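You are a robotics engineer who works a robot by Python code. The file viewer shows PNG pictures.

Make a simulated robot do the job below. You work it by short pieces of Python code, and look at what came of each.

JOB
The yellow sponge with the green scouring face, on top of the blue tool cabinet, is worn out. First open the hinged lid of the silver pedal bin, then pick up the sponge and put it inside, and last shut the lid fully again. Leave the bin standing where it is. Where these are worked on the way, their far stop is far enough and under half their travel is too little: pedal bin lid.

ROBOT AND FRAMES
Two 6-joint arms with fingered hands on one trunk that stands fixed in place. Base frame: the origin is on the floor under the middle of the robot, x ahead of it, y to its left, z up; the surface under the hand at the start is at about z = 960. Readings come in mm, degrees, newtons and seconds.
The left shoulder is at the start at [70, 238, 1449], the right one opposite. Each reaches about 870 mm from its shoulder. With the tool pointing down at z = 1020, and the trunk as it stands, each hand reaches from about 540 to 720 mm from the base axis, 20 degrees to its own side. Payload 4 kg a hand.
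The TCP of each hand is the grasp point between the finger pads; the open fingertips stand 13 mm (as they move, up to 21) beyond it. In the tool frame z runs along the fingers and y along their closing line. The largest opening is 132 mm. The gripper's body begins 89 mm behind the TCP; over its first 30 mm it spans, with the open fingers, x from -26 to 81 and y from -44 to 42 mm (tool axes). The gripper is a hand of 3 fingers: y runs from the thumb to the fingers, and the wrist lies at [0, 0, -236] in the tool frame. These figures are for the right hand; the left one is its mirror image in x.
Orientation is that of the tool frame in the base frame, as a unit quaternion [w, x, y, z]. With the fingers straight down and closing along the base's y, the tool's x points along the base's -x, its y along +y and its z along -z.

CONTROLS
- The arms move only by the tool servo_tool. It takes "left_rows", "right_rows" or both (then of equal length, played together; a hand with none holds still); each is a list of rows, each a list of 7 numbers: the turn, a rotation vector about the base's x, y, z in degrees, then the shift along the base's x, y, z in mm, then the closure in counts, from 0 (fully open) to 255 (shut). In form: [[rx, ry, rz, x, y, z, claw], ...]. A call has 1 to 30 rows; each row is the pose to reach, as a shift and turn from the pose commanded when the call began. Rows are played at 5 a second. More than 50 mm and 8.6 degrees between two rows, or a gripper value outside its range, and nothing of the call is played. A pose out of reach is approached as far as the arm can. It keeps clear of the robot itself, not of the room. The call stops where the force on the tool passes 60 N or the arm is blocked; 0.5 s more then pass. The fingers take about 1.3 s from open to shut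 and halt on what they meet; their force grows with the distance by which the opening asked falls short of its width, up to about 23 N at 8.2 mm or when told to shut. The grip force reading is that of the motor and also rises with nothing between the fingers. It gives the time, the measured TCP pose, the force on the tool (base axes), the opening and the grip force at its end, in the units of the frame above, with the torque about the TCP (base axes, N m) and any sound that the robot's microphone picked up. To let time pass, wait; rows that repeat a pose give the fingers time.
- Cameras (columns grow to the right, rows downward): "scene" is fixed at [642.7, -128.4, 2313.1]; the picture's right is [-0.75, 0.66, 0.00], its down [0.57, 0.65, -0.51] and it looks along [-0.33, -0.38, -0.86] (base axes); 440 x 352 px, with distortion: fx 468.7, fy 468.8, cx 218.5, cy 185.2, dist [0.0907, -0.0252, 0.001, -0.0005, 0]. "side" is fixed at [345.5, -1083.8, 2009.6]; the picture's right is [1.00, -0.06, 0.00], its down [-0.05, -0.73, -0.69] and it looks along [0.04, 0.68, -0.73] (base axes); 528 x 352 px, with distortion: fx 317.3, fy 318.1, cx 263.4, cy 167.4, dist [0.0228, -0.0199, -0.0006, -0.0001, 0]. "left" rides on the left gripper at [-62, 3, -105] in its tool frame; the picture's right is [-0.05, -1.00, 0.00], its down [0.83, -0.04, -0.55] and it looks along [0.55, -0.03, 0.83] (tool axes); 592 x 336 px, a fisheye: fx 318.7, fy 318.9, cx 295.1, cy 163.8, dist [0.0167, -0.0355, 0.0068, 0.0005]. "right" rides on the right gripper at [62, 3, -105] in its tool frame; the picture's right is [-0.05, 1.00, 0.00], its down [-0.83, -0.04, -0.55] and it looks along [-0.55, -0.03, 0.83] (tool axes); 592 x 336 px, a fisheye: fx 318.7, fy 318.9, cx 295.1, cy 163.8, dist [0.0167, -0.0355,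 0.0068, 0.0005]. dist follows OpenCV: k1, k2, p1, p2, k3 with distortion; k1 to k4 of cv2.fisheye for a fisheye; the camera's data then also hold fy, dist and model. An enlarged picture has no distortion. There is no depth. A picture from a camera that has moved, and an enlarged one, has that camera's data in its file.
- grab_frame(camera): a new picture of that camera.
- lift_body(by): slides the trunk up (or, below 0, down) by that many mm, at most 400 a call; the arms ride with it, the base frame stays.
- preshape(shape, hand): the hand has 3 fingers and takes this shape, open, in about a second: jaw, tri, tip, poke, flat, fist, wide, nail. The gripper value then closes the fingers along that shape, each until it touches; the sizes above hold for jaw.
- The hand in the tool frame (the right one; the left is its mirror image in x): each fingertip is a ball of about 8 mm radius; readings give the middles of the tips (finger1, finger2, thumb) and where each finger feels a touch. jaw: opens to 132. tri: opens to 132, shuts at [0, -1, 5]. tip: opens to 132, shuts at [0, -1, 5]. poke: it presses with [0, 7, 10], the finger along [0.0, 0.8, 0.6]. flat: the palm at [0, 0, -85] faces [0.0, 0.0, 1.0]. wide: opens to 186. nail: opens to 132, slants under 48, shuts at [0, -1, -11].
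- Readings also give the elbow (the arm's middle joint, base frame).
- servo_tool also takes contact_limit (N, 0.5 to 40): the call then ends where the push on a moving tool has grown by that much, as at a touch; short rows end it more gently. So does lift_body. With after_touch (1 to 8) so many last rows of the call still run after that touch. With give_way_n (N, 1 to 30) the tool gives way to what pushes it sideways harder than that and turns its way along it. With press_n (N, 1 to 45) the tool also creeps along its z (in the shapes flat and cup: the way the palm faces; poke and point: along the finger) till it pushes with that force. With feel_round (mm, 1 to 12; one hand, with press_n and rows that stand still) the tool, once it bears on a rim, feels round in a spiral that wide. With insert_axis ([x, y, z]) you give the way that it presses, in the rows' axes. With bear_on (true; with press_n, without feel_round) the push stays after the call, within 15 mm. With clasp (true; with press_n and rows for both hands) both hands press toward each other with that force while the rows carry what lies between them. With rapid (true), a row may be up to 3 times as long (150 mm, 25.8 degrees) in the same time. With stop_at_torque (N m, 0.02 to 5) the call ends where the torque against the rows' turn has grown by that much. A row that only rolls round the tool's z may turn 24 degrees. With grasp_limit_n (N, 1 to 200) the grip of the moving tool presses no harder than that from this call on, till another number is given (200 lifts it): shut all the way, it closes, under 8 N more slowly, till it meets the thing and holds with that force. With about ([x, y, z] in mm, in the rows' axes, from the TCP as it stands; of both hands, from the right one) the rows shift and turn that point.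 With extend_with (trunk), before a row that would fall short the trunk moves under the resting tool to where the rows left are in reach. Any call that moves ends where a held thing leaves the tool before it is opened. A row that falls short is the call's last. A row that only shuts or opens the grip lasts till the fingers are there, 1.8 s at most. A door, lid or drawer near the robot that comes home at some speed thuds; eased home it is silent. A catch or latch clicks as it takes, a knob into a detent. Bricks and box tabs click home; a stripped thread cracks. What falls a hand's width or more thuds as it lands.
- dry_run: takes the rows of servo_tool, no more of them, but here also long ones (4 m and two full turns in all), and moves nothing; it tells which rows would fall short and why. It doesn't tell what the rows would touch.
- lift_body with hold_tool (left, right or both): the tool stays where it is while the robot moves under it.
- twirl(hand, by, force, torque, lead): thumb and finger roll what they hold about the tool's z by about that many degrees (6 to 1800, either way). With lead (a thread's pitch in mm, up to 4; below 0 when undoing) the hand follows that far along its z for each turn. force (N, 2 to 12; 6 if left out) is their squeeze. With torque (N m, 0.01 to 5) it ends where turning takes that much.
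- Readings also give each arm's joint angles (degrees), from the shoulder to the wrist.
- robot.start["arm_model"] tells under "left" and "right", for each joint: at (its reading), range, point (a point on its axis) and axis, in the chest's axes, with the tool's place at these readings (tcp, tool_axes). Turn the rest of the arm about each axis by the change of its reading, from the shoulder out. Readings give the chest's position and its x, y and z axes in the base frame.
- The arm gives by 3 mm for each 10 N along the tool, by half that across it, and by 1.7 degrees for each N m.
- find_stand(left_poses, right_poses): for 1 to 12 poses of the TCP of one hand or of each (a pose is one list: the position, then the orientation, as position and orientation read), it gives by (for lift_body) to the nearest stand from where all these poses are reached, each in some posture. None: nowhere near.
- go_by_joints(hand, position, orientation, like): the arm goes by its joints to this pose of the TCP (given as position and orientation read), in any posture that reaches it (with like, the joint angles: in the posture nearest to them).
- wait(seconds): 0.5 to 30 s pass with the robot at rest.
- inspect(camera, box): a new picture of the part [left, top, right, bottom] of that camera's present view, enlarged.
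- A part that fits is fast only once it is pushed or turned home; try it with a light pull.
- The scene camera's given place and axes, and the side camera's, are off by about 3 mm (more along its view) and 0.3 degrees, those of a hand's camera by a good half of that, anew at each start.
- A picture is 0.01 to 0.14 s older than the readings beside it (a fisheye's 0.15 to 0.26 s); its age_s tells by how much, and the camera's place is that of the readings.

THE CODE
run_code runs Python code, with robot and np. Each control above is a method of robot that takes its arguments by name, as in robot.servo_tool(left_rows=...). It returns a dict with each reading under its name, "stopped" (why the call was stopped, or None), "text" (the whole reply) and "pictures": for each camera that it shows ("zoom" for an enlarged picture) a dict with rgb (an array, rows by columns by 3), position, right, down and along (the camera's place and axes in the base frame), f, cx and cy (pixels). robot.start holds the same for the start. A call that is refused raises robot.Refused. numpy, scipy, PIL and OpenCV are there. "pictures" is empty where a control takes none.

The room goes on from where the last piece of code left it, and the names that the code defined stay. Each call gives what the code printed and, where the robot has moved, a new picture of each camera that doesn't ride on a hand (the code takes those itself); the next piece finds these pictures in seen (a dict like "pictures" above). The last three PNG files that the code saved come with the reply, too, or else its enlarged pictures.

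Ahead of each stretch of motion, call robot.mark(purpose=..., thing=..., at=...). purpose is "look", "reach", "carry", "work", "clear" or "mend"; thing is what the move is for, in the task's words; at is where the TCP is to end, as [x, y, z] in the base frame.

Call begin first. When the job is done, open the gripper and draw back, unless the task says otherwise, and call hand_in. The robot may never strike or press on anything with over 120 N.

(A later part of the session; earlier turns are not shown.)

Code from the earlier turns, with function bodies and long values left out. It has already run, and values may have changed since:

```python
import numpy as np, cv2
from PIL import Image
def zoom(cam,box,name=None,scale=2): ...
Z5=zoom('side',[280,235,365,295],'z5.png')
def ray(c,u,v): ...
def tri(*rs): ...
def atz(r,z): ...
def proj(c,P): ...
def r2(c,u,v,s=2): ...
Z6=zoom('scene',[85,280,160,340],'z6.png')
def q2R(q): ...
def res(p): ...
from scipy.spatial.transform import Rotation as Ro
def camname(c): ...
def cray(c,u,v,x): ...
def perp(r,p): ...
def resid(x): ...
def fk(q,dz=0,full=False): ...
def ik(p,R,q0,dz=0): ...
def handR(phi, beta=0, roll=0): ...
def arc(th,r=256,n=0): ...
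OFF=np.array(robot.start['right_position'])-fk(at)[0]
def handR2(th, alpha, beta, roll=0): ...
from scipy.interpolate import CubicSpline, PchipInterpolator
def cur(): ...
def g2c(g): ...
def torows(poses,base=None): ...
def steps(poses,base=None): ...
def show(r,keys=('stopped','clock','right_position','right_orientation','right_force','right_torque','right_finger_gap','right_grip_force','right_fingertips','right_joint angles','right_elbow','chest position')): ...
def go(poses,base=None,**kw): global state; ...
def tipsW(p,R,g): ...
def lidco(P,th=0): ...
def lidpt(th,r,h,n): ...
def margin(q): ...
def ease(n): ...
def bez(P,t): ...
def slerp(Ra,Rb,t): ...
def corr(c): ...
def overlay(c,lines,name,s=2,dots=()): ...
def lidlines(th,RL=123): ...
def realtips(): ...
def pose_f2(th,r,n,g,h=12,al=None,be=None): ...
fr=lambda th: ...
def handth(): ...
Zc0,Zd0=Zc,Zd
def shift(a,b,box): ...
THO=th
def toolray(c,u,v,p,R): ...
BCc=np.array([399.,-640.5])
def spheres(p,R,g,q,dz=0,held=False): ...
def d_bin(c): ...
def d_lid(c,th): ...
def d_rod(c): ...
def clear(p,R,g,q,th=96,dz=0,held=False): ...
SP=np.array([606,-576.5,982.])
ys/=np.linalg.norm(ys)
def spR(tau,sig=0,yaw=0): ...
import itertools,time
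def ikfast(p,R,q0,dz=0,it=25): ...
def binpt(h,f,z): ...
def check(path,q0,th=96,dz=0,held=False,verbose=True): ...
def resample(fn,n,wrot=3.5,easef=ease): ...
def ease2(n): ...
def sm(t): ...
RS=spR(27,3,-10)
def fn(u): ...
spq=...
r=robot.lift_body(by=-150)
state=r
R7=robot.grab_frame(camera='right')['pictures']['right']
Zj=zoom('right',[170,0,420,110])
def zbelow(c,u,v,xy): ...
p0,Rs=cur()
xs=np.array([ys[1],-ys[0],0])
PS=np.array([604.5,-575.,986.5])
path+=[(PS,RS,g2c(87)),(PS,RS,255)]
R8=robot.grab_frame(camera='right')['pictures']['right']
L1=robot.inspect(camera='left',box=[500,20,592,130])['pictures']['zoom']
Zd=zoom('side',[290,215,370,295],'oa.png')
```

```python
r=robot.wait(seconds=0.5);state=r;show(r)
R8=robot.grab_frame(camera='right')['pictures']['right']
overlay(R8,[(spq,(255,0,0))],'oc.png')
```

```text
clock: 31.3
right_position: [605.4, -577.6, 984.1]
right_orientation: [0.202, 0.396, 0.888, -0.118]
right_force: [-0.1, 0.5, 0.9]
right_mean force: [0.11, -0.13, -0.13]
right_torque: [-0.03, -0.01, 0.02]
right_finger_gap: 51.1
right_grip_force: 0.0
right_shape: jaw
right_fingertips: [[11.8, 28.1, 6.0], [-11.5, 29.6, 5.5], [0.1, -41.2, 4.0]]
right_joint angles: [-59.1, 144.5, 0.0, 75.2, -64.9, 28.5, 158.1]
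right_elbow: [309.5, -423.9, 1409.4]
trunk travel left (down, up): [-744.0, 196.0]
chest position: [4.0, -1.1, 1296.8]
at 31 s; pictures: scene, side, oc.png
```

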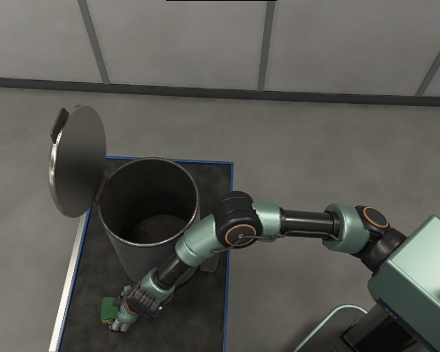

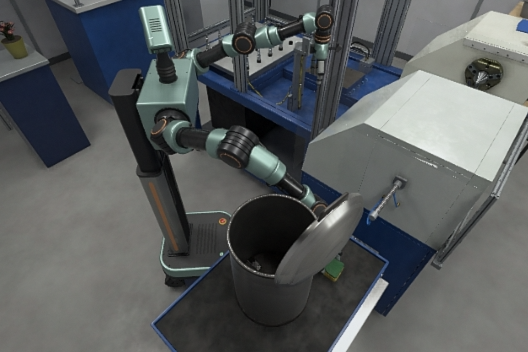

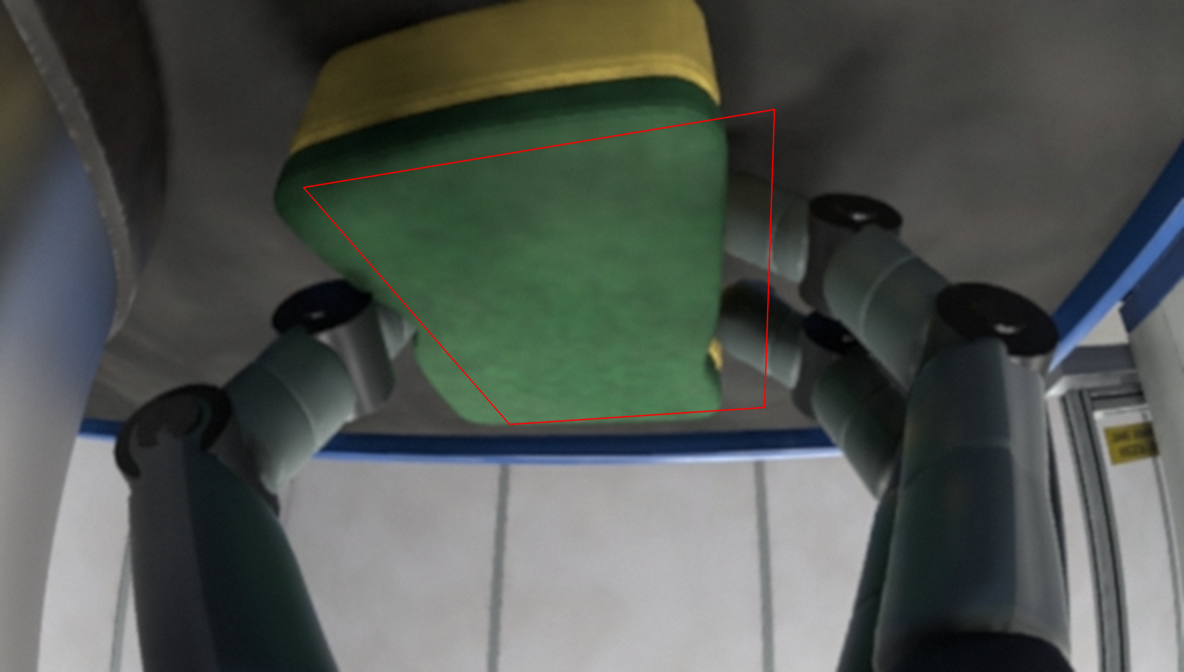

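```python
def sph2(p,R,g,q,dz):
    S_=spheres(p,R,g,q,dz)
    # held sponge, as it lies in the hand
    for a in (-32,0,32):
        for b in (-17,17):
            S_.append((p+R@RSp.T@(a*xs+b*ys+[0,0,-6]),21,'sponge'))
    return S_
RSp=cur()[1]
def clear2(p,R,g,q,dz,th=96):
    S_=sph2(p,R,g,q,dz)
    f=lambda fn:min((round(float(fn(c)-r)),nm) for c,r,nm in S_)
    return f(d_bin),f(lambda c:d_lid(c,th))
out=[]
for dz in (0,40):
  for wx,wy in itertools.product((15,30,40),(-25,-10,5)):
    for yaw in (0,30,60):
      for tx,ty in ((0,0),(15,-10),(-15,10)):
        Wp=np.array([BCc[0]+wx,BCc[1]+wy,1055+236]);T=np.array([BCc[0]+tx+wx*.5,BCc[1]+ty+wy*.5,1055])
        z=(T-Wp)/np.linalg.norm(T-Wp);y=Ro.from_euler('z',yaw,degrees=True).apply(ys);y=y-z*(y@z);y/=np.linalg.norm(y)
        R=np.stack([np.cross(y,z),y,z],1)
        q,e=ikfast(T-OFF,R,[-30,115,0,70,-60,70,100],dz)
        q2,e2=ikfast(T+[0,0,170+dz]-OFF,R,[-15,115,0,70,-60,70,100],dz)
        if e<1:
            c=clear2(T,R,82,q,dz);out.append((min(c[0][0],c[1][0]),dz,wx,wy,yaw,tx,ty,q.round(0).astype(int).tolist(),round(q2[1]),round(e2,1),c))
out.sort(key=lambda r:-r[0])
for o in out[:14]: print(o)
print([o for o in out if o[1]==0][:5])
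```

```text
(40, 0, 15, -10, 0, 0, 0, [-57, 116, 0, 70, -43, 47, 102], 100, np.float64(0.1), ((40, 'hand13'), (46, 'wrist')))
(40, 40, 15, -10, 0, 0, 0, [-69, 121, 0, 65, -29, 42, 94], 100, np.float64(0.1), ((40, 'hand13'), (46, 'wrist')))
(39, 0, 15, -10, 30, 0, 0, [-57, 116, 0, 70, -43, 47, 72], 100, np.float64(0.3), ((39, 'hand4'), (46, 'wrist')))
(39, 40, 15, -10, 30, 0, 0, [-69, 121, 0, 65, -29, 42, 64], 100, np.float64(0.3), ((39, 'hand4'), (46, 'wrist')))
(38, 0, 15, 5, 30, 15, -10, [-54, 115, 0, 74, -52, 42, 80], 96, np.float64(0.1), ((38, 'hand13'), (58, 'wrist')))
(38, 0, 15, 5, 60, 0, 0, [-54, 115, 0, 74, -50, 46, 49], 96, np.float64(0.2), ((38, 'hand4'), (58, 'wrist')))
(38, 40, 15, 5, 30, 15, -10, [-67, 121, 0, 69, -37, 35, 71], 96, np.float64(0.1), ((38, 'hand13'), (58, 'wrist')))
(38, 40, 15, 5, 60, 0, 0, [-67, 121, 0, 69, -36, 39, 41], 96, np.float64(0.2), ((38, 'hand4'), (58, 'wrist')))
(37, 0, 15, 5, 30, 0, 0, [-54, 115, 0, 74, -50, 46, 79], 96, np.float64(0.1), ((37, 'hand4'), (58, 'wrist')))
(37, 40, 15, 5, 30, 0, 0, [-67, 121, 0, 69, -36, 39, 71], 96, np.float64(0.1), ((37, 'hand4'), (58, 'wrist')))
(33, 0, 15, -25, 0, -15, 10, [-60, 117, 0, 66, -36, 53, 96], 103, np.float64(0.1), ((33, 'wrist'), (35, 'wrist')))
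(33, 0, 15, -10, 0, 15, -10, [-57, 116, 0, 70, -44, 43, 103], 100, np.float64(0.0), ((33, 'hand13'), (46, 'wrist')))
(33, 0, 15, -10, 60, 0, 0, [-57, 116, 0, 70, -43, 47, 42], 100, np.float64(0.1), ((33, 'hand4'), (46, 'wrist')))
(33, 40, 15, -25, 0, -15, 10, [-73, 122, 0, 61, -22, 49, 88], 103, np.float64(0.1), ((33, 'wrist'), (35, 'wrist')))
[(40, 0, 15, -10, 0, 0, 0, [-57, 116, 0, 70, -43, 47, 102], 100, np.float64(0.1), ((40, 'hand13'), (46, 'wrist'))), (39, 0, 15, -10, 30, 0, 0, [-57, 116, 0, 70, -43, 47, 72], 100, np.float64(0.3), ((39, 'hand4'), (46, 'wrist'))), (38, 0, 15, 5, 30, 15, -10, [-54, 115, 0, 74, -52, 42, 80], 96, np.float64(0.1), ((38, 'hand13'), (58, 'wrist'))), (38, 0, 15, 5, 60, 0, 0, [-54, 115, 0, 74, -50, 46, 49], 96, np.float64(0.2), ((38, 'hand4'), (58, 'wrist'))), (37, 0, 15, 5, 30, 0, 0, [-54, 115, 0, 74, -50, 46, 79], 96, np.float64(0.1), ((37, 'hand4'), (58, 'wrist')))]
at 31 s; pictures: none, as the robot has not moved
```

```python
PB=np.array([BCc[0]+11,BCc[1]-5,1048.])
robot.mark(purpose='carry',thing='yellow sponge into the pedal bin',at=PB.round(0).tolist())
r=robot.lift_body(by=150);state=r;print(r['text'])
R9=robot.grab_frame(camera='right')['pictures']['right']
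overlay(R9,[],'oc.png')
Zd=zoom('scene',[60,220,200,350],'oa.png')
```

```text
clock: 33.6
left_position: [641.9, 90.3, 1459.6]
left_orientation: [-0.002, 0.0, 1.0, 0.002]
left_force: [-0.1, 0.8, 0.8]
left_torque: [0.02, 0.0, 0.01]
left_finger_gap: 64.6
left_grip_force: 0.1
left_shape: jaw
left_fingertips: [[-12.1, 40.3, 5.4], [11.1, 40.2, 4.9], [-0.4, -40.7, 4.2]]
left_joint angles: [113.0, -13.3, 0.0, 1.6, 5.6, -114.1, 104.5]
left_elbow: [343.8, 166.4, 1597.9]
right_position: [606.0, -576.6, 1133.3]
right_orientation: [0.202, 0.396, 0.888, -0.118]
right_force: [0.1, 0.2, 0.0]
right_torque: [0.0, 0.0, -0.03]
right_finger_gap: 36.4
right_grip_force: 0.0
right_shape: jaw
right_fingertips: [[11.3, 8.9, 7.5], [-11.9, 10.6, 7.4], [-0.5, -52.3, 4.0]]
right_joint angles: [-59.0, 144.4, 0.0, 75.3, -65.2, 28.5, 158.3]
right_elbow: [310.9, -426.9, 1557.5]
trunk travel left (down, up): [-894.0, 46.0]
chest position: [4.9, -1.4, 1447.1]
chest axes: [[1.0, 0.0, -0.0037], [0.0, 1.0, 0.0014], [0.0037, -0.0014, 1.0]]
oa.png 1279.9 458.9 -94.0 (351, 440, 3)
at 34 s; pictures: scene, side, oc.png, oa.png
```

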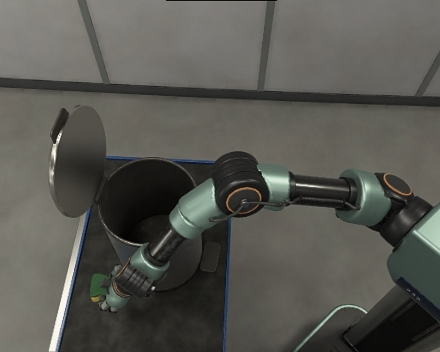

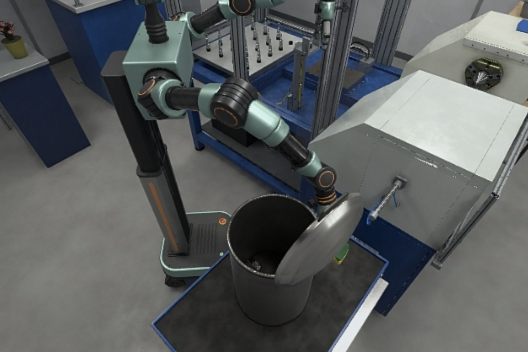

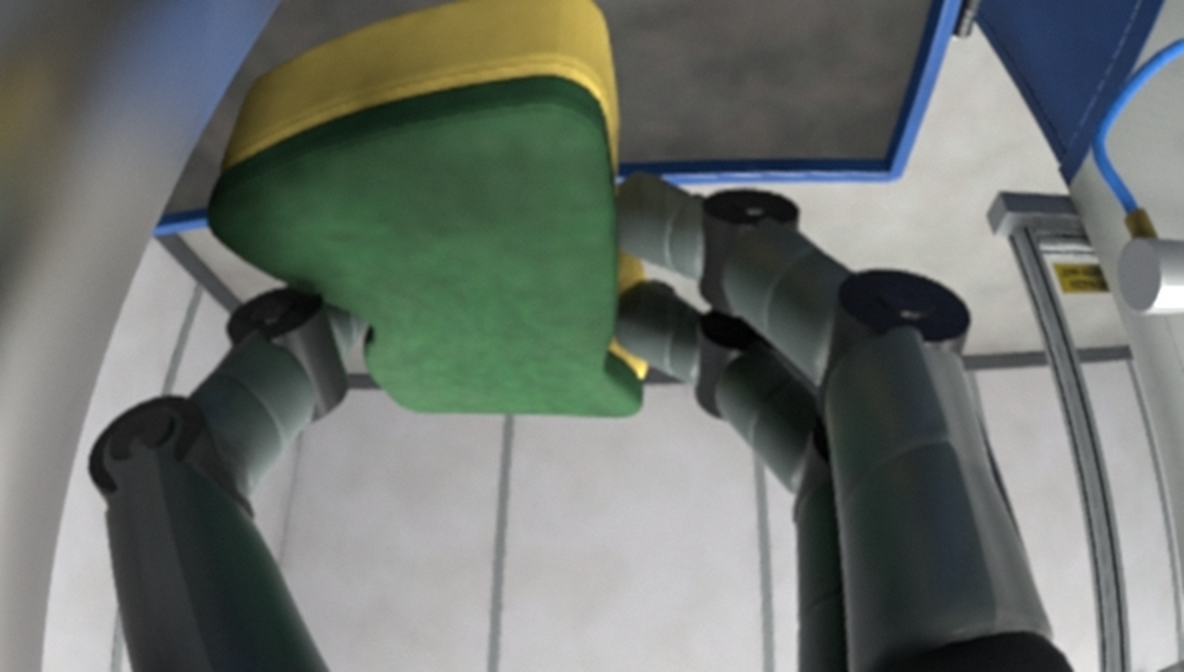

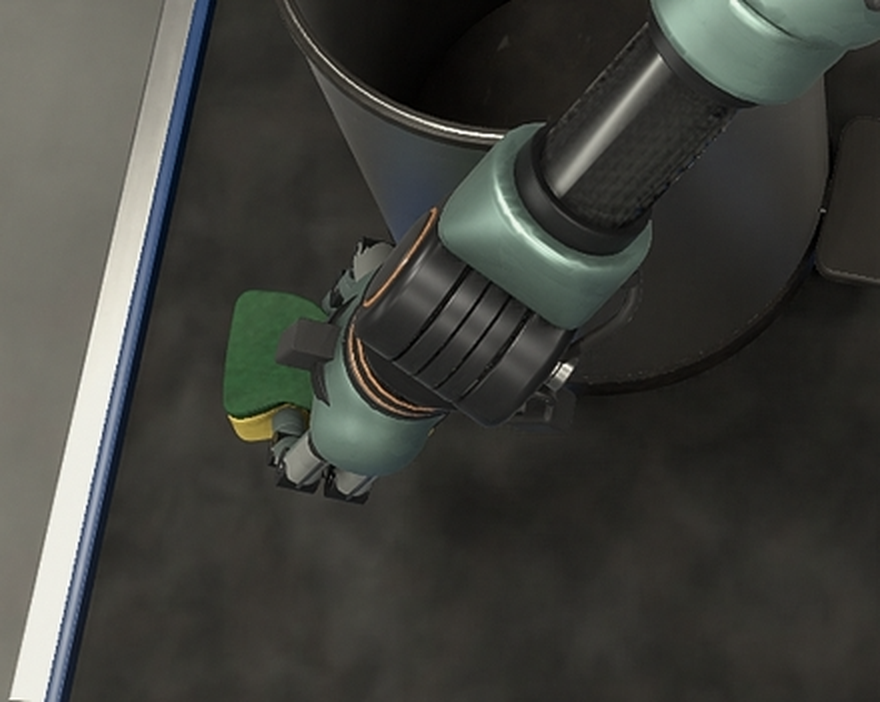

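```python
def sph2(p,R,g,q,dz):
    S_=spheres(p,R,88,q,dz)
    for a in (-32,0,32):
        for b in (-17,17):
            S_.append((p+R@(RSp.T@(a*xs+b*ys+[0,0,-6])+[0,-21,0]),22,'sponge'))
    return S_
def check2(path,q0,dz=0):
    q=np.array(q0,float)
    for (p,R,c),s in zip(path,steps(path)):
        q,e=ikfast(p-OFF,R,q,dz)
        print(p.round(0),s,q.round(0).astype(int).tolist(),round(margin(q)),round(e,1),clear2(p,R,88,q,dz))
    return q
p0,Rs=cur()
PB=np.array([BCc[0]+13,BCc[1]+0,1048.]);Wp=np.array([BCc[0]+22,BCc[1]-10,1048+236.])
z=(PB-Wp)/np.linalg.norm(PB-Wp);y=Ro.from_euler('z',25,degrees=True).apply(ys);y=y-z*(y@z);y/=np.linalg.norm(y)
RB=np.stack([np.cross(y,z),y,z],1)
W=np.array([p0,p0+[3,2,120],p0+[-4,2,222],[545,-582,1398],[460,-616,1394],[417,-637,1340],[PB[0],PB[1],1260],[PB[0],PB[1],1165]])
s=np.r_[0,np.cumsum(np.linalg.norm(np.diff(W,axis=0),axis=1))];s/=s[-1];print(s)
cs=PchipInterpolator(s,W)
fn=lambda u:(cs(u),slerp(Rs,RB,sm((u-.2)/.52)),255)
path=resample(fn,26,easef=ease2)
q=check2(path,state['right_joint angles'])
down=[(path[-1][0]+(PB-path[-1][0])*t,RB,255) for t in ease2(8)]
q=check2(down,q)
print(robot.dry_run(right_rows=torows(path+down[1::2]))['text'])
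```

```text
[0.         0.18968367 0.35122111 0.46435339 0.60913547 0.72313546
 0.8499015  1.        ]
[ 607. -576. 1141.] (7.6, 0.0) [-58, 144, 0, 75, -65, 29, 158] 3 0.1 ((20, 'sponge'), (129, 'wrist'))
[ 607. -576. 1153.] (12.1, 0.0) [-57, 144, 0, 76, -64, 30, 157] 3 0.2 ((21, 'sponge'), (128, 'wrist'))
[ 608. -576. 1169.] (16.2, 0.0) [-54, 144, 0, 76, -64, 32, 156] 3 0.0 ((22, 'hand17'), (125, 'hand6'))
[ 609. -575. 1189.] (19.9, 0.0) [-51, 144, 0, 77, -63, 34, 154] 3 0.0 ((22, 'sponge'), (116, 'hand6'))
[ 609. -575. 1212.] (23.3, 0.0) [-48, 144, 0, 78, -62, 37, 152] 3 0.0 ((23, 'hand17'), (108, 'hand6'))
[ 609. -575. 1239.] (26.3, 0.0) [-45, 143, 0, 78, -61, 40, 150] 4 0.0 ((23, 'sponge'), (96, 'hand17'))
[ 609. -575. 1267.] (28.9, 0.1) [-42, 144, 0, 77, -60, 43, 148] 3 0.0 ((23, 'sponge'), (80, 'hand17'))
[ 608. -575. 1298.] (30.7, 1.4) [-39, 144, 0, 76, -56, 47, 142] 3 0.0 ((22, 'sponge'), (66, 'hand17'))
[ 605. -575. 1329.] (31.0, 3.2) [-36, 144, 0, 73, -51, 51, 134] 3 0.0 ((21, 'sponge'), (55, 'hand16'))
[ 601. -575. 1358.] (29.1, 5.2) [-35, 144, 0, 68, -44, 58, 123] 3 0.0 ((35, 'sponge'), (45, 'hand16'))
[ 583. -577. 1381.] (29.6, 5.5) [-32, 143, 0, 66, -42, 64, 115] 4 0.0 ((49, 'sponge'), (33, 'sponge'))
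[ 556. -580. 1396.] (30.7, 5.5) [-28, 140, 0, 66, -42, 69, 109] 7 0.0 ((57, 'sponge'), (22, 'sponge'))
[ 528. -586. 1398.] (29.0, 6.4) [-25, 137, 0, 67, -43, 75, 102] 10 0.0 ((50, 'sponge'), (24, 'sponge'))
[ 500. -598. 1397.] (30.8, 5.7) [-22, 133, 0, 66, -44, 80, 96] 14 0.0 ((44, 'sponge'), (32, 'sponge'))
[ 471. -611. 1395.] (31.3, 5.3) [-20, 130, 0, 66, -47, 85, 91] 17 0.0 ((45, 'sponge'), (39, 'sponge'))
[ 444. -623. 1386.] (30.9, 4.7) [-17, 125, 0, 66, -50, 89, 86] 22 0.0 ((49, 'sponge'), (45, 'sponge'))
[ 425. -633. 1361.] (33.3, 2.3) [-14, 120, 0, 69, -56, 90, 85] 25 0.0 ((46, 'sponge'), (47, 'sponge'))
[ 416. -638. 1330.] (32.5, 0.5) [-11, 114, 0, 72, -62, 89, 87] 26 0.0 ((44, 'hand11'), (46, 'sponge'))
[ 413. -640. 1299.] (31.1, 0.0) [-11, 110, 0, 74, -66, 88, 88] 27 0.0 ((39, 'hand12'), (55, 'sponge'))
[ 412. -640. 1270.] (28.9, 0.0) [-12, 107, 0, 75, -68, 86, 89] 29 0.0 ((37, 'hand13'), (57, 'hand17'))
[ 412. -640. 1244.] (26.3, 0.0) [-14, 106, 0, 76, -70, 83, 89] 32 0.0 ((37, 'hand13'), (57, 'hand6'))
[ 412. -640. 1221.] (23.3, 0.0) [-17, 105, 0, 76, -70, 80, 89] 35 0.0 ((37, 'hand13'), (54, 'hand6'))
[ 412. -640. 1201.] (19.9, 0.0) [-20, 105, 0, 76, -69, 77, 89] 38 0.0 ((37, 'hand13'), (53, 'hand6'))
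[ 412. -640. 1185.] (16.2, 0.0) [-23, 105, 0, 76, -68, 74, 89] 41 0.0 ((37, 'hand13'), (51, 'wrist'))
[ 412. -640. 1173.] (12.1, 0.0) [-26, 106, 0, 76, -66, 71, 88] 40 0.2 ((37, 'hand13'), (50, 'wrist'))
[ 412. -640. 1165.] (7.6, 0.0) [-28, 106, 0, 76, -65, 70, 88] 38 0.1 ((37, 'hand13'), (49, 'wrist'))
[ 412. -640. 1158.] (205.7, 45.7) [-30, 107, 0, 75, -64, 68, 87] 36 0.1 ((37, 'hand13'), (48, 'wrist'))
[ 412. -640. 1145.] (13.5, 0.0) [-33, 108, 0, 75, -62, 65, 86] 33 0.3 ((37, 'hand13'), (47, 'wrist'))
[ 412. -640. 1127.] (17.9, 0.0) [-38, 110, 0, 74, -58, 62, 85] 28 0.0 ((37, 'hand13'), (45, 'wrist'))
[ 412. -640. 1106.] (20.1, 0.0) [-44, 112, 0, 73, -54, 57, 83] 22 0.0 ((37, 'hand13'), (43, 'wrist'))
[ 412. -640. 1086.] (20.1, 0.0) [-50, 114, 0, 71, -48, 53, 80] 16 0.0 ((37, 'hand13'), (41, 'wrist'))
[ 412. -640. 1068.] (17.9, 0.0) [-55, 116, 0, 70, -43, 50, 77] 11 0.0 ((37, 'hand13'), (40, 'wrist'))
[ 412. -640. 1055.] (13.5, 0.0) [-59, 118, 0, 68, -39, 48, 75] 7 0.0 ((37, 'hand13'), (42, 'wrist'))
[ 412. -640. 1048.] (6.9, 0.0) [-61, 119, 0, 68, -36, 47, 74] 5 0.1 ((37, 'hand13'), (44, 'wrist'))
every row is in reach
right fingertips at the last pose, as now bent (base frame): [[401.0, -631.0, 1043.0], [424.0, -636.0, 1041.0], [399.0, -691.0, 1043.0]]
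at 34 s; pictures: scene, side
```

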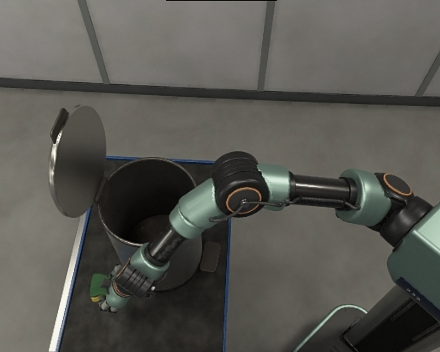

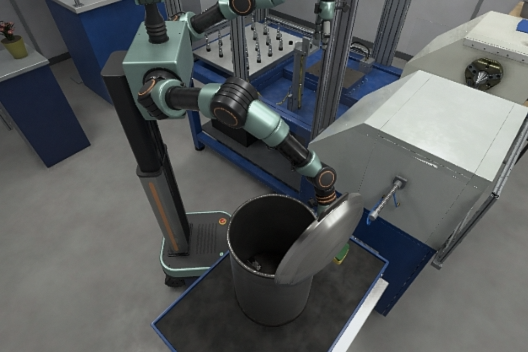

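```python
W[3]=[545,-574,1397];W[4]=[460,-611,1393]
cs=PchipInterpolator(s,W)
path=resample(fn,26,easef=ease2)
d=robot.dry_run(right_rows=torows(path))['text'];print(d)
if 'every row is in reach' in d:
    go(path)
    R9=robot.grab_frame(camera='right')['pictures']['right']
    overlay(R9,[],'oc.png')
    Zd=zoom('scene',[20,90,260,300]);overlay(Zd,lidlines(THO)+lidlines(0)[:1],'oa.png')
```

```text
every row is in reach
right fingertips at the last pose, as now bent (base frame): [[401.0, -631.0, 1160.0], [424.0, -636.0, 1158.0], [399.0, -691.0, 1160.0]]
clock: 40.0
right_position: [410.8, -640.9, 1165.1]
right_orientation: [-0.021, 0.117, 0.993, 0.021]
right_force: [-0.1, -0.9, 0.3]
right_torque: [-0.02, 0.01, -0.01]
right_finger_gap: 28.6
right_grip_force: 9.1
right_shape: jaw
right_fingertips: [[11.1, 2.4, 6.4], [-12.1, 0.7, 5.2], [-0.4, -44.5, 4.4]]
right_joint angles: [-27.1, 106.2, 0.0, 75.5, -65.4, 70.2, 87.5]
right_elbow: [137.8, -546.6, 1510.8]
right joints allow a turn about the tool's z of: [80.0, -260.0]
trunk travel left (down, up): [-894.0, 46.0]
chest position: [4.5, -3.7, 1447.5]
None 786.7 349.2 159.2 (351, 440, 3)
at 40 s; pictures: scene, side, oc.png, oa.png
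```

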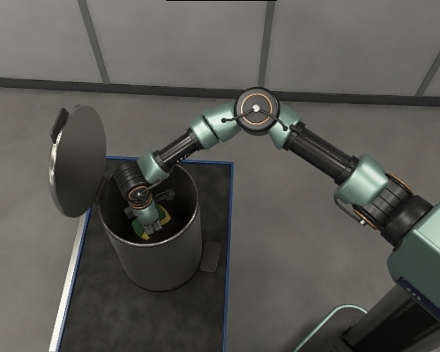

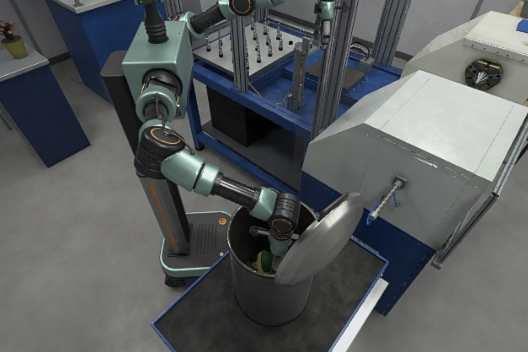

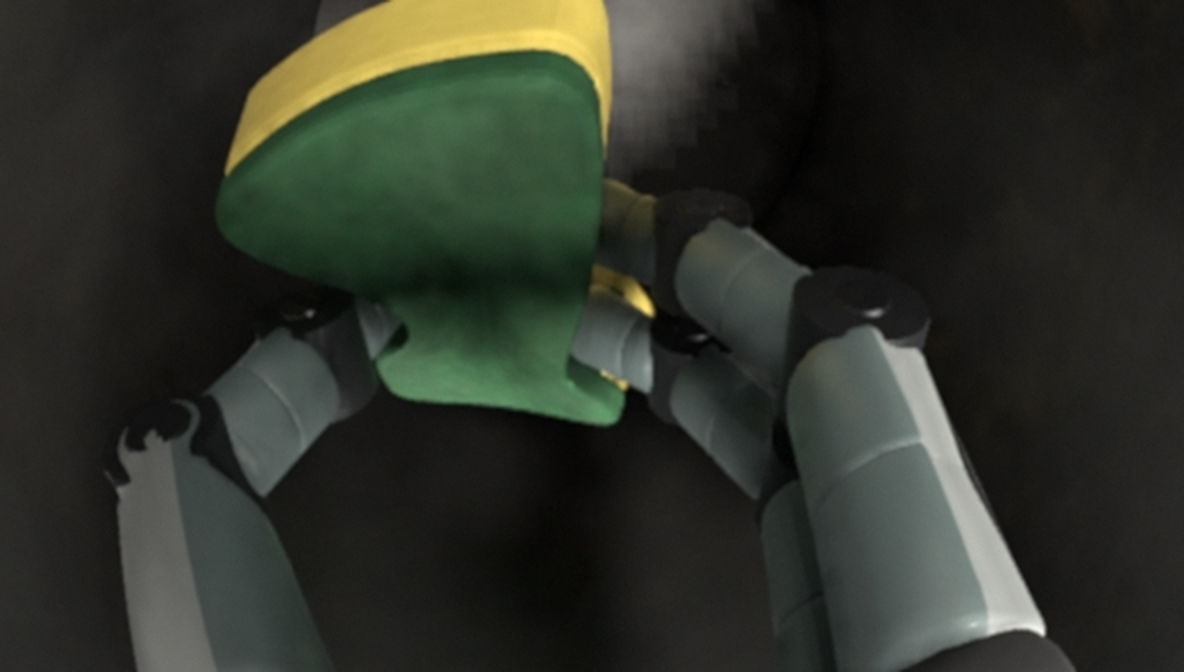

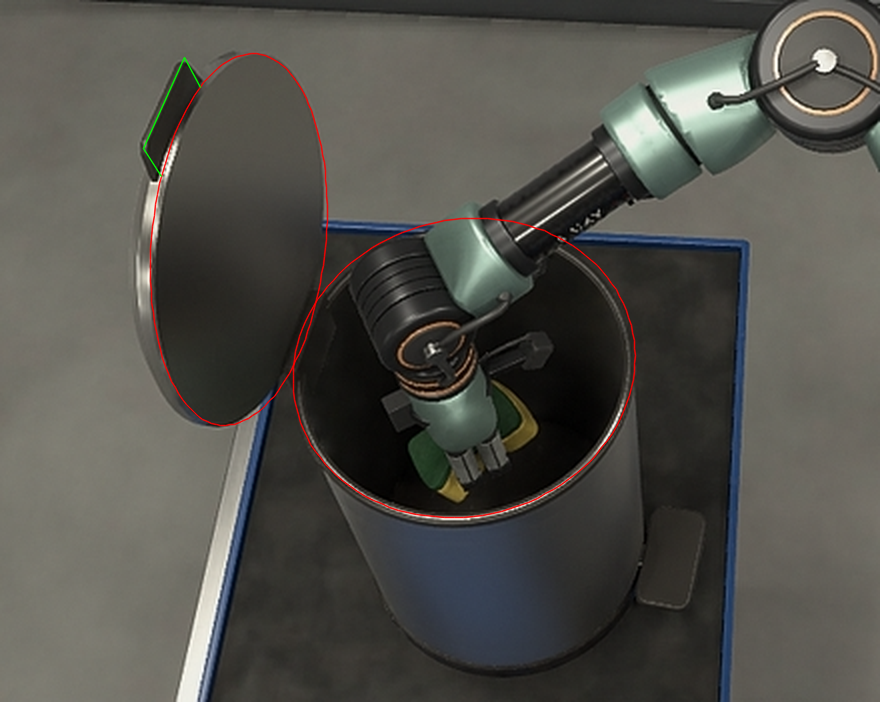

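```python
p0,Rs=cur()
down=[(p0+(PB-p0)*t,slerp(Rs,RB,t),255) for t in ease2(8)]
down+=[(PB,RB,g2c(92))]
print(steps(down))
d=robot.dry_run(right_rows=torows(down))['text'];print(d)
if 'every row is in reach' in d:
    go(down)
    R9=robot.grab_frame(camera='right')['pictures']['right']
    overlay(R9,[],'oc.png')
    Zd=zoom('scene',[20,90,260,300]);overlay(Zd,lidlines(THO)+lidlines(0)[:1],'oa.png')
```

```text
[(7.0, 0.0), (13.5, 0.0), (17.9, 0.0), (20.1, 0.0), (20.1, 0.0), (17.9, 0.0), (13.5, 0.0), (7.0, 0.0), (0.0, 0.0)]
every row is in reach
right fingertips at the last pose, as now bent (base frame): [[401.0, -635.0, 1043.0], [424.0, -642.0, 1043.0], [402.0, -683.0, 1043.0]]
clock: 42.9
right_position: [411.6, -638.6, 1049.7]
right_orientation: [-0.021, 0.116, 0.993, 0.017]
right_force: [-0.3, -0.8, 0.3]
right_torque: [0.03, -0.02, 0.01]
right_finger_gap: 93.1
right_grip_force: 0.0
right_shape: jaw
right_fingertips: [[11.7, 54.0, 4.9], [-12.2, 55.6, 4.6], [-0.2, -54.6, 4.2]]
right_joint angles: [-59.9, 118.3, 0.0, 68.6, -38.2, 46.8, 75.0]
right_elbow: [215.9, -519.4, 1497.7]
right joints allow a turn about the tool's z of: [90.0, -240.0]
trunk travel left (down, up): [-894.0, 46.0]
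chest position: [4.7, -3.6, 1447.5]
None 786.7 349.2 159.2 (351, 440, 3)
at 43 s; pictures: scene, side, oc.png, oa.png
```

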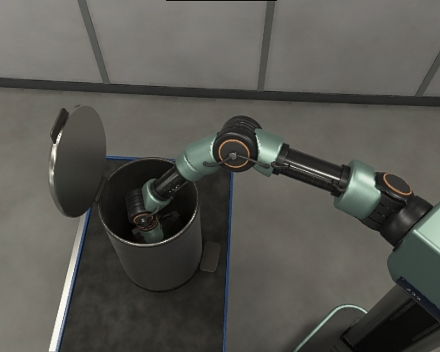

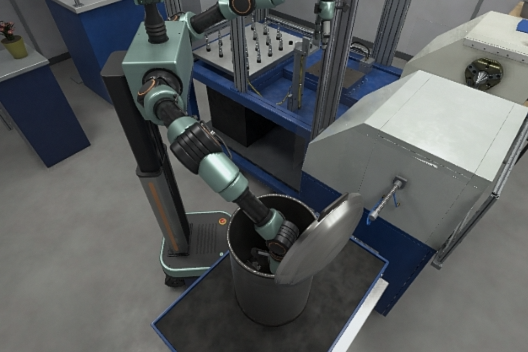

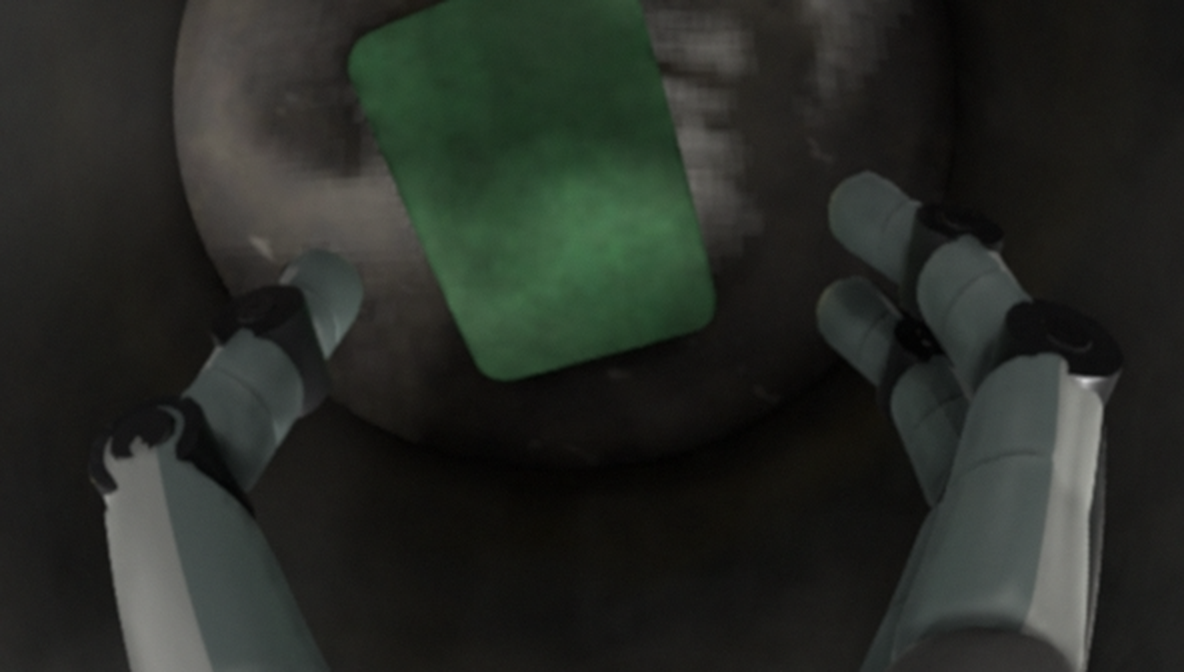

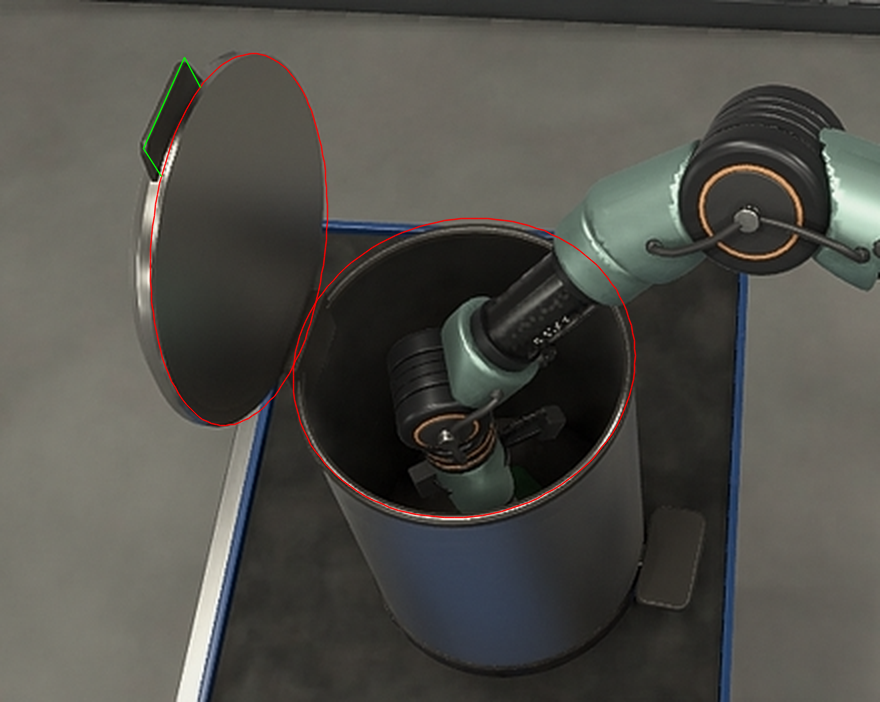

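```python
p0,Rs=cur()
PT,RT,_=pose_f2(THO,226.5,-15.5,24)
print(PT,[lidco(t,THO) for t in tipsW(PT,RT,24)])
zt=RT[:,2]
W=np.array([p0,[412,-640,1180],[413,-641,1300],[420,-650,1400],[442,-685,1510],PT-38*zt+[0,0,-10],PT-17*zt+[0,0,2],PT])
s=np.r_[0,np.cumsum(np.linalg.norm(np.diff(W,axis=0),axis=1))];s/=s[-1];print(s)
cs=PchipInterpolator(s,W)
fn=lambda u:(cs(u),slerp(Rs,RT,sm((u-.42)/.5)),0)
def ease3(n):
    t=np.arange(1,n+1)/n; e=0.15*t+0.85*(3*t**2-2*t**3); return 1-(1-e)**1.12
path=resample(fn,26,easef=ease3)
gs=[92]*20+[88,78,64,48,34,24]
path=[(p,R,g2c(g)) for (p,R,c),g in zip(path,gs)]
q=check(path,state['right_joint angles'],th=THO)
print(robot.dry_run(right_rows=torows(path))['text'])
```

```text
[ 485.75764013 -753.75126941 1558.32942267] [array([226.8, -12. , -15.1]), array([226.8,  12. , -15.1]), array([255.9,  -0. ,  13.8])]
[0.         0.22058782 0.42373997 0.59411844 0.79304424 0.94540968
 0.9684714  1.        ]
[ 412. -639. 1057.] (7.2, 0.0) 92 [-58, 117, 0, 69, -40, 48, 76] 8 0.1 ((35, 'hand13'), (44, 'wrist'), 287)
[ 412. -639. 1069.] (12.5, 0.0) 92 [-54, 116, 0, 71, -44, 50, 78] 12 0.0 ((35, 'hand13'), (42, 'wrist'), 287)
[ 412. -639. 1087.] (17.3, 0.0) 92 [-49, 114, 0, 72, -49, 53, 81] 17 0.0 ((35, 'hand13'), (43, 'wrist'), 288)
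[ 412. -639. 1108.] (21.6, 0.0) 92 [-43, 111, 0, 73, -55, 58, 83] 23 0.0 ((35, 'hand13'), (45, 'wrist'), 290)
[ 412. -640. 1134.] (25.4, 0.0) 92 [-36, 109, 0, 75, -61, 63, 86] 30 0.0 ((35, 'hand13'), (47, 'wrist'), 294)
[ 412. -640. 1162.] (28.8, 0.0) 92 [-28, 106, 0, 76, -66, 69, 88] 38 0.0 ((36, 'hand13'), (50, 'wrist'), 299)
[ 412. -640. 1194.] (31.7, 0.0) 92 [-21, 105, 0, 76, -69, 76, 89] 39 0.0 ((36, 'hand13'), (53, 'hand6'), 307)
[ 412. -640. 1228.] (34.0, 0.0) 92 [-16, 105, 0, 76, -70, 81, 89] 34 0.1 ((36, 'hand13'), (56, 'hand6'), 317)
[ 413. -641. 1264.] (35.9, 0.0) 92 [-12, 107, 0, 75, -69, 85, 89] 30 0.1 ((36, 'hand13'), (57, 'hand17'), 331)
[ 413. -641. 1301.] (37.3, 0.0) 92 [-11, 111, 0, 73, -66, 88, 88] 27 0.0 ((39, 'hand12'), (57, 'hand17'), 349)
[ 415. -643. 1338.] (36.3, 3.1) 92 [-9, 114, 0, 73, -65, 90, 85] 25 0.0 ((50, 'hand11'), (58, 'hand17'), 368)
[ 417. -646. 1369.] (31.8, 6.2) 92 [-6, 116, 0, 74, -67, 90, 82] 25 0.0 ((66, 'hand11'), (56, 'hand16'), 387)
[ 420. -650. 1397.] (28.1, 7.6) 92 [-3, 118, 0, 76, -70, 90, 77] 25 0.0 ((86, 'hand11'), (53, 'hand16'), 404)
[ 423. -654. 1422.] (25.8, 8.0) 92 [0, 119, 0, 78, -73, 90, 73] 25 0.0 ((105, 'hand11'), (49, 'hand15'), 421)
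[ 427. -660. 1446.] (24.8, 7.9) 92 [3, 120, 0, 79, -76, 88, 68] 27 0.0 ((125, 'hand11'), (43, 'hand15'), 437)
[ 431. -668. 1468.] (24.0, 7.6) 92 [5, 121, 0, 80, -79, 87, 62] 26 0.0 ((144, 'hand11'), (36, 'hand15'), 452)
[ 436. -676. 1489.] (23.3, 7.0) 92 [7, 122, 0, 80, -81, 85, 57] 25 0.0 ((161, 'hand11'), (29, 'hand15'), 466)
[ 442. -685. 1509.] (22.8, 6.3) 92 [8, 123, 0, 80, -82, 82, 51] 24 0.0 ((176, 'hand11'), (22, 'hand15'), 481)
[ 447. -694. 1530.] (23.5, 4.9) 92 [8, 124, 0, 77, -81, 80, 45] 23 0.0 ((190, 'hand11'), (14, 'hand15'), 496)
[ 453. -705. 1550.] (23.5, 3.3) 92 [6, 127, 0, 73, -79, 77, 40] 20 0.0 ((204, 'hand11'), (5, 'hand15'), 511)
[ 460. -717. 1567.] (21.9, 1.9) 88 [2, 129, 0, 67, -75, 75, 34] 18 0.0 ((217, 'hand11'), (9, 'hand15'), 525)
[ 468. -731. 1578.] (19.1, 0.4) 78 [-3, 131, 0, 60, -70, 73, 29] 16 0.0 ((226, 'hand11'), (17, 'hand15'), 536)
[ 477. -743. 1576.] (15.2, 0.0) 64 [-7, 132, 0, 55, -66, 72, 26] 15 0.0 ((226, 'hand11'), (15, 'hand15'), 538)
[ 483. -750. 1568.] (11.5, 0.0) 48 [-9, 132, 0, 53, -65, 71, 25] 15 0.3 ((223, 'hand11'), (9, 'hand15'), 536)
[ 485. -753. 1562.] (7.6, 0.0) 34 [-10, 131, 0, 53, -65, 70, 25] 16 0.1 ((221, 'hand11'), (6, 'hand15'), 534)
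[ 486. -754. 1558.] (3.7, 0.0) 24 [-10, 131, 0, 54, -66, 70, 26] 16 0.0 ((220, 'hand11'), (3, 'hand11'), 534)
every row is in reach
right fingertips at the last pose, as now bent (base frame): [[453.0, -731.0, 1520.0], [471.0, -716.0, 1520.0], [515.0, -792.0, 1588.0]]
at 43 s; pictures: scene, side
```

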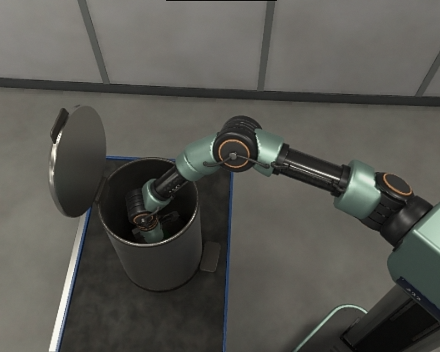

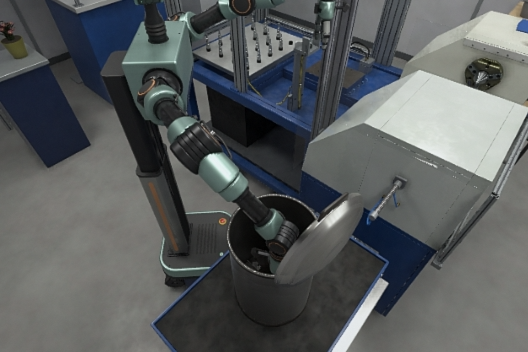

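```python
W=np.array([p0,[412,-640,1180],[413,-641,1300],[417,-646,1405],[433,-674,1518],PT-44*zt+[0,0,-8],PT-19*zt+[0,0,3],PT])
s=np.r_[0,np.cumsum(np.linalg.norm(np.diff(W,axis=0),axis=1))];s/=s[-1]
cs=PchipInterpolator(s,W)
fn=lambda u:(cs(u),slerp(Rs,RT,sm((u-.40)/.52)),0)
path=resample(fn,26,easef=ease3)
gs=[92,92,92,88,84,80,76,72]+[70]*13+[68,58,46,34,24]
path=[(p,R,g2c(g)) for (p,R,c),g in zip(path,gs)]
q=np.array(state['right_joint angles']);cl=[]
for p,R,c in path:
    q,e=ikfast(p-OFF,R,q);k=clear(p,R,132*(1-c/255),q,THO);cl.append((k[0][0],k[1][0]))
print(cl,steps(path))
d=robot.dry_run(right_rows=torows(path))['text'];print(d)
if 'every row is in reach' in d and min(c[1] for c in cl[:23])>=12:
    robot.mark(purpose='reach',thing='tab of the open pedal bin lid',at=PT.round(0).tolist())
    go(path)
    print([lidco(t,THO) for t in realtips()])
    R9=robot.grab_frame(camera='right')['pictures']['right']
    overlay(R9,lidlines(THO),'oc.png')
    Zd=zoom('scene',[20,90,230,300]);overlay(Zd,lidlines(THO)+lidlines(0)[:1],'oa.png')
    Zc=zoom('side',[215,150,365,335]);overlay(Zc,lidlines(THO)+lidlines(0)[:1],'ob.png')
    print('rim shift px',shift(Zd0,Zd,(215,255,345,340)),shift(Zc0,Zc,(140,130,170,230)))
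```

```text
[(35, 44), (35, 42), (35, 43), (36, 45), (37, 47), (38, 50), (39, 53), (40, 56), (40, 59), (47, 60), (60, 62), (77, 63), (97, 64), (118, 63), (140, 60), (161, 55), (180, 49), (196, 42), (211, 32), (223, 20), (232, 17), (236, 21), (230, 14), (224, 8), (221, 6), (220, 3)] [(7.3, 0.0), (12.7, 0.0), (17.6, 0.0), (22.0, 0.0), (26.0, 0.0), (29.4, 0.0), (32.3, 0.0), (34.7, 0.0), (36.6, 0.0), (38.0, 0.3), (36.3, 3.9), (32.3, 6.4), (29.1, 7.6), (27.4, 7.9), (26.5, 7.7), (25.5, 7.4), (24.5, 7.0), (23.7, 6.3), (24.9, 4.6), (24.4, 3.1), (22.5, 1.8), (19.5, 0.3), (15.7, 0.0), (11.9, 0.0), (7.8, 0.0), (3.7, 0.0)]
every row is in reach
right fingertips at the last pose, as now bent (base frame): [[453.0, -731.0, 1520.0], [471.0, -716.0, 1520.0], [515.0, -792.0, 1588.0]]
clock: 48.6
right_position: [485.7, -756.4, 1557.7]
right_orientation: [0.103, -0.304, 0.897, -0.303]
right_force: [0.5, -0.1, 0.1]
right_torque: [0.0, -0.02, 0.0]
right_finger_gap: 31.0
right_grip_force: 3.4
right_shape: jaw
right_fingertips: [[12.5, 23.2, 5.1], [-11.5, 23.0, 4.6], [-0.1, -23.3, 4.5]]
right_joint angles: [-10.3, 131.3, 0.0, 53.2, -65.5, 70.0, 25.8]
right_elbow: [137.1, -476.7, 1650.9]
right joints allow a turn about the tool's z of: [140.0, -190.0]
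trunk travel left (down, up): [-894.0, 46.0]
chest position: [4.6, -3.5, 1447.5]
[array([224.2, -14.1, -15.4]), array([224.7,   9.9, -15.5]), array([256.6,  -1.7,  18. ])]
None 786.7 374.4 159.2 (351, 440, 3)
None 611.1 212.9 33.4 (354, 528, 3)
rim shift px (array([-0.01, -0.01], dtype=float32), 0.999) (array([-0.  , -0.01], dtype=float32), 1.0)
at 49 s; pictures: scene, side, oc.png, oa.png, ob.png
```

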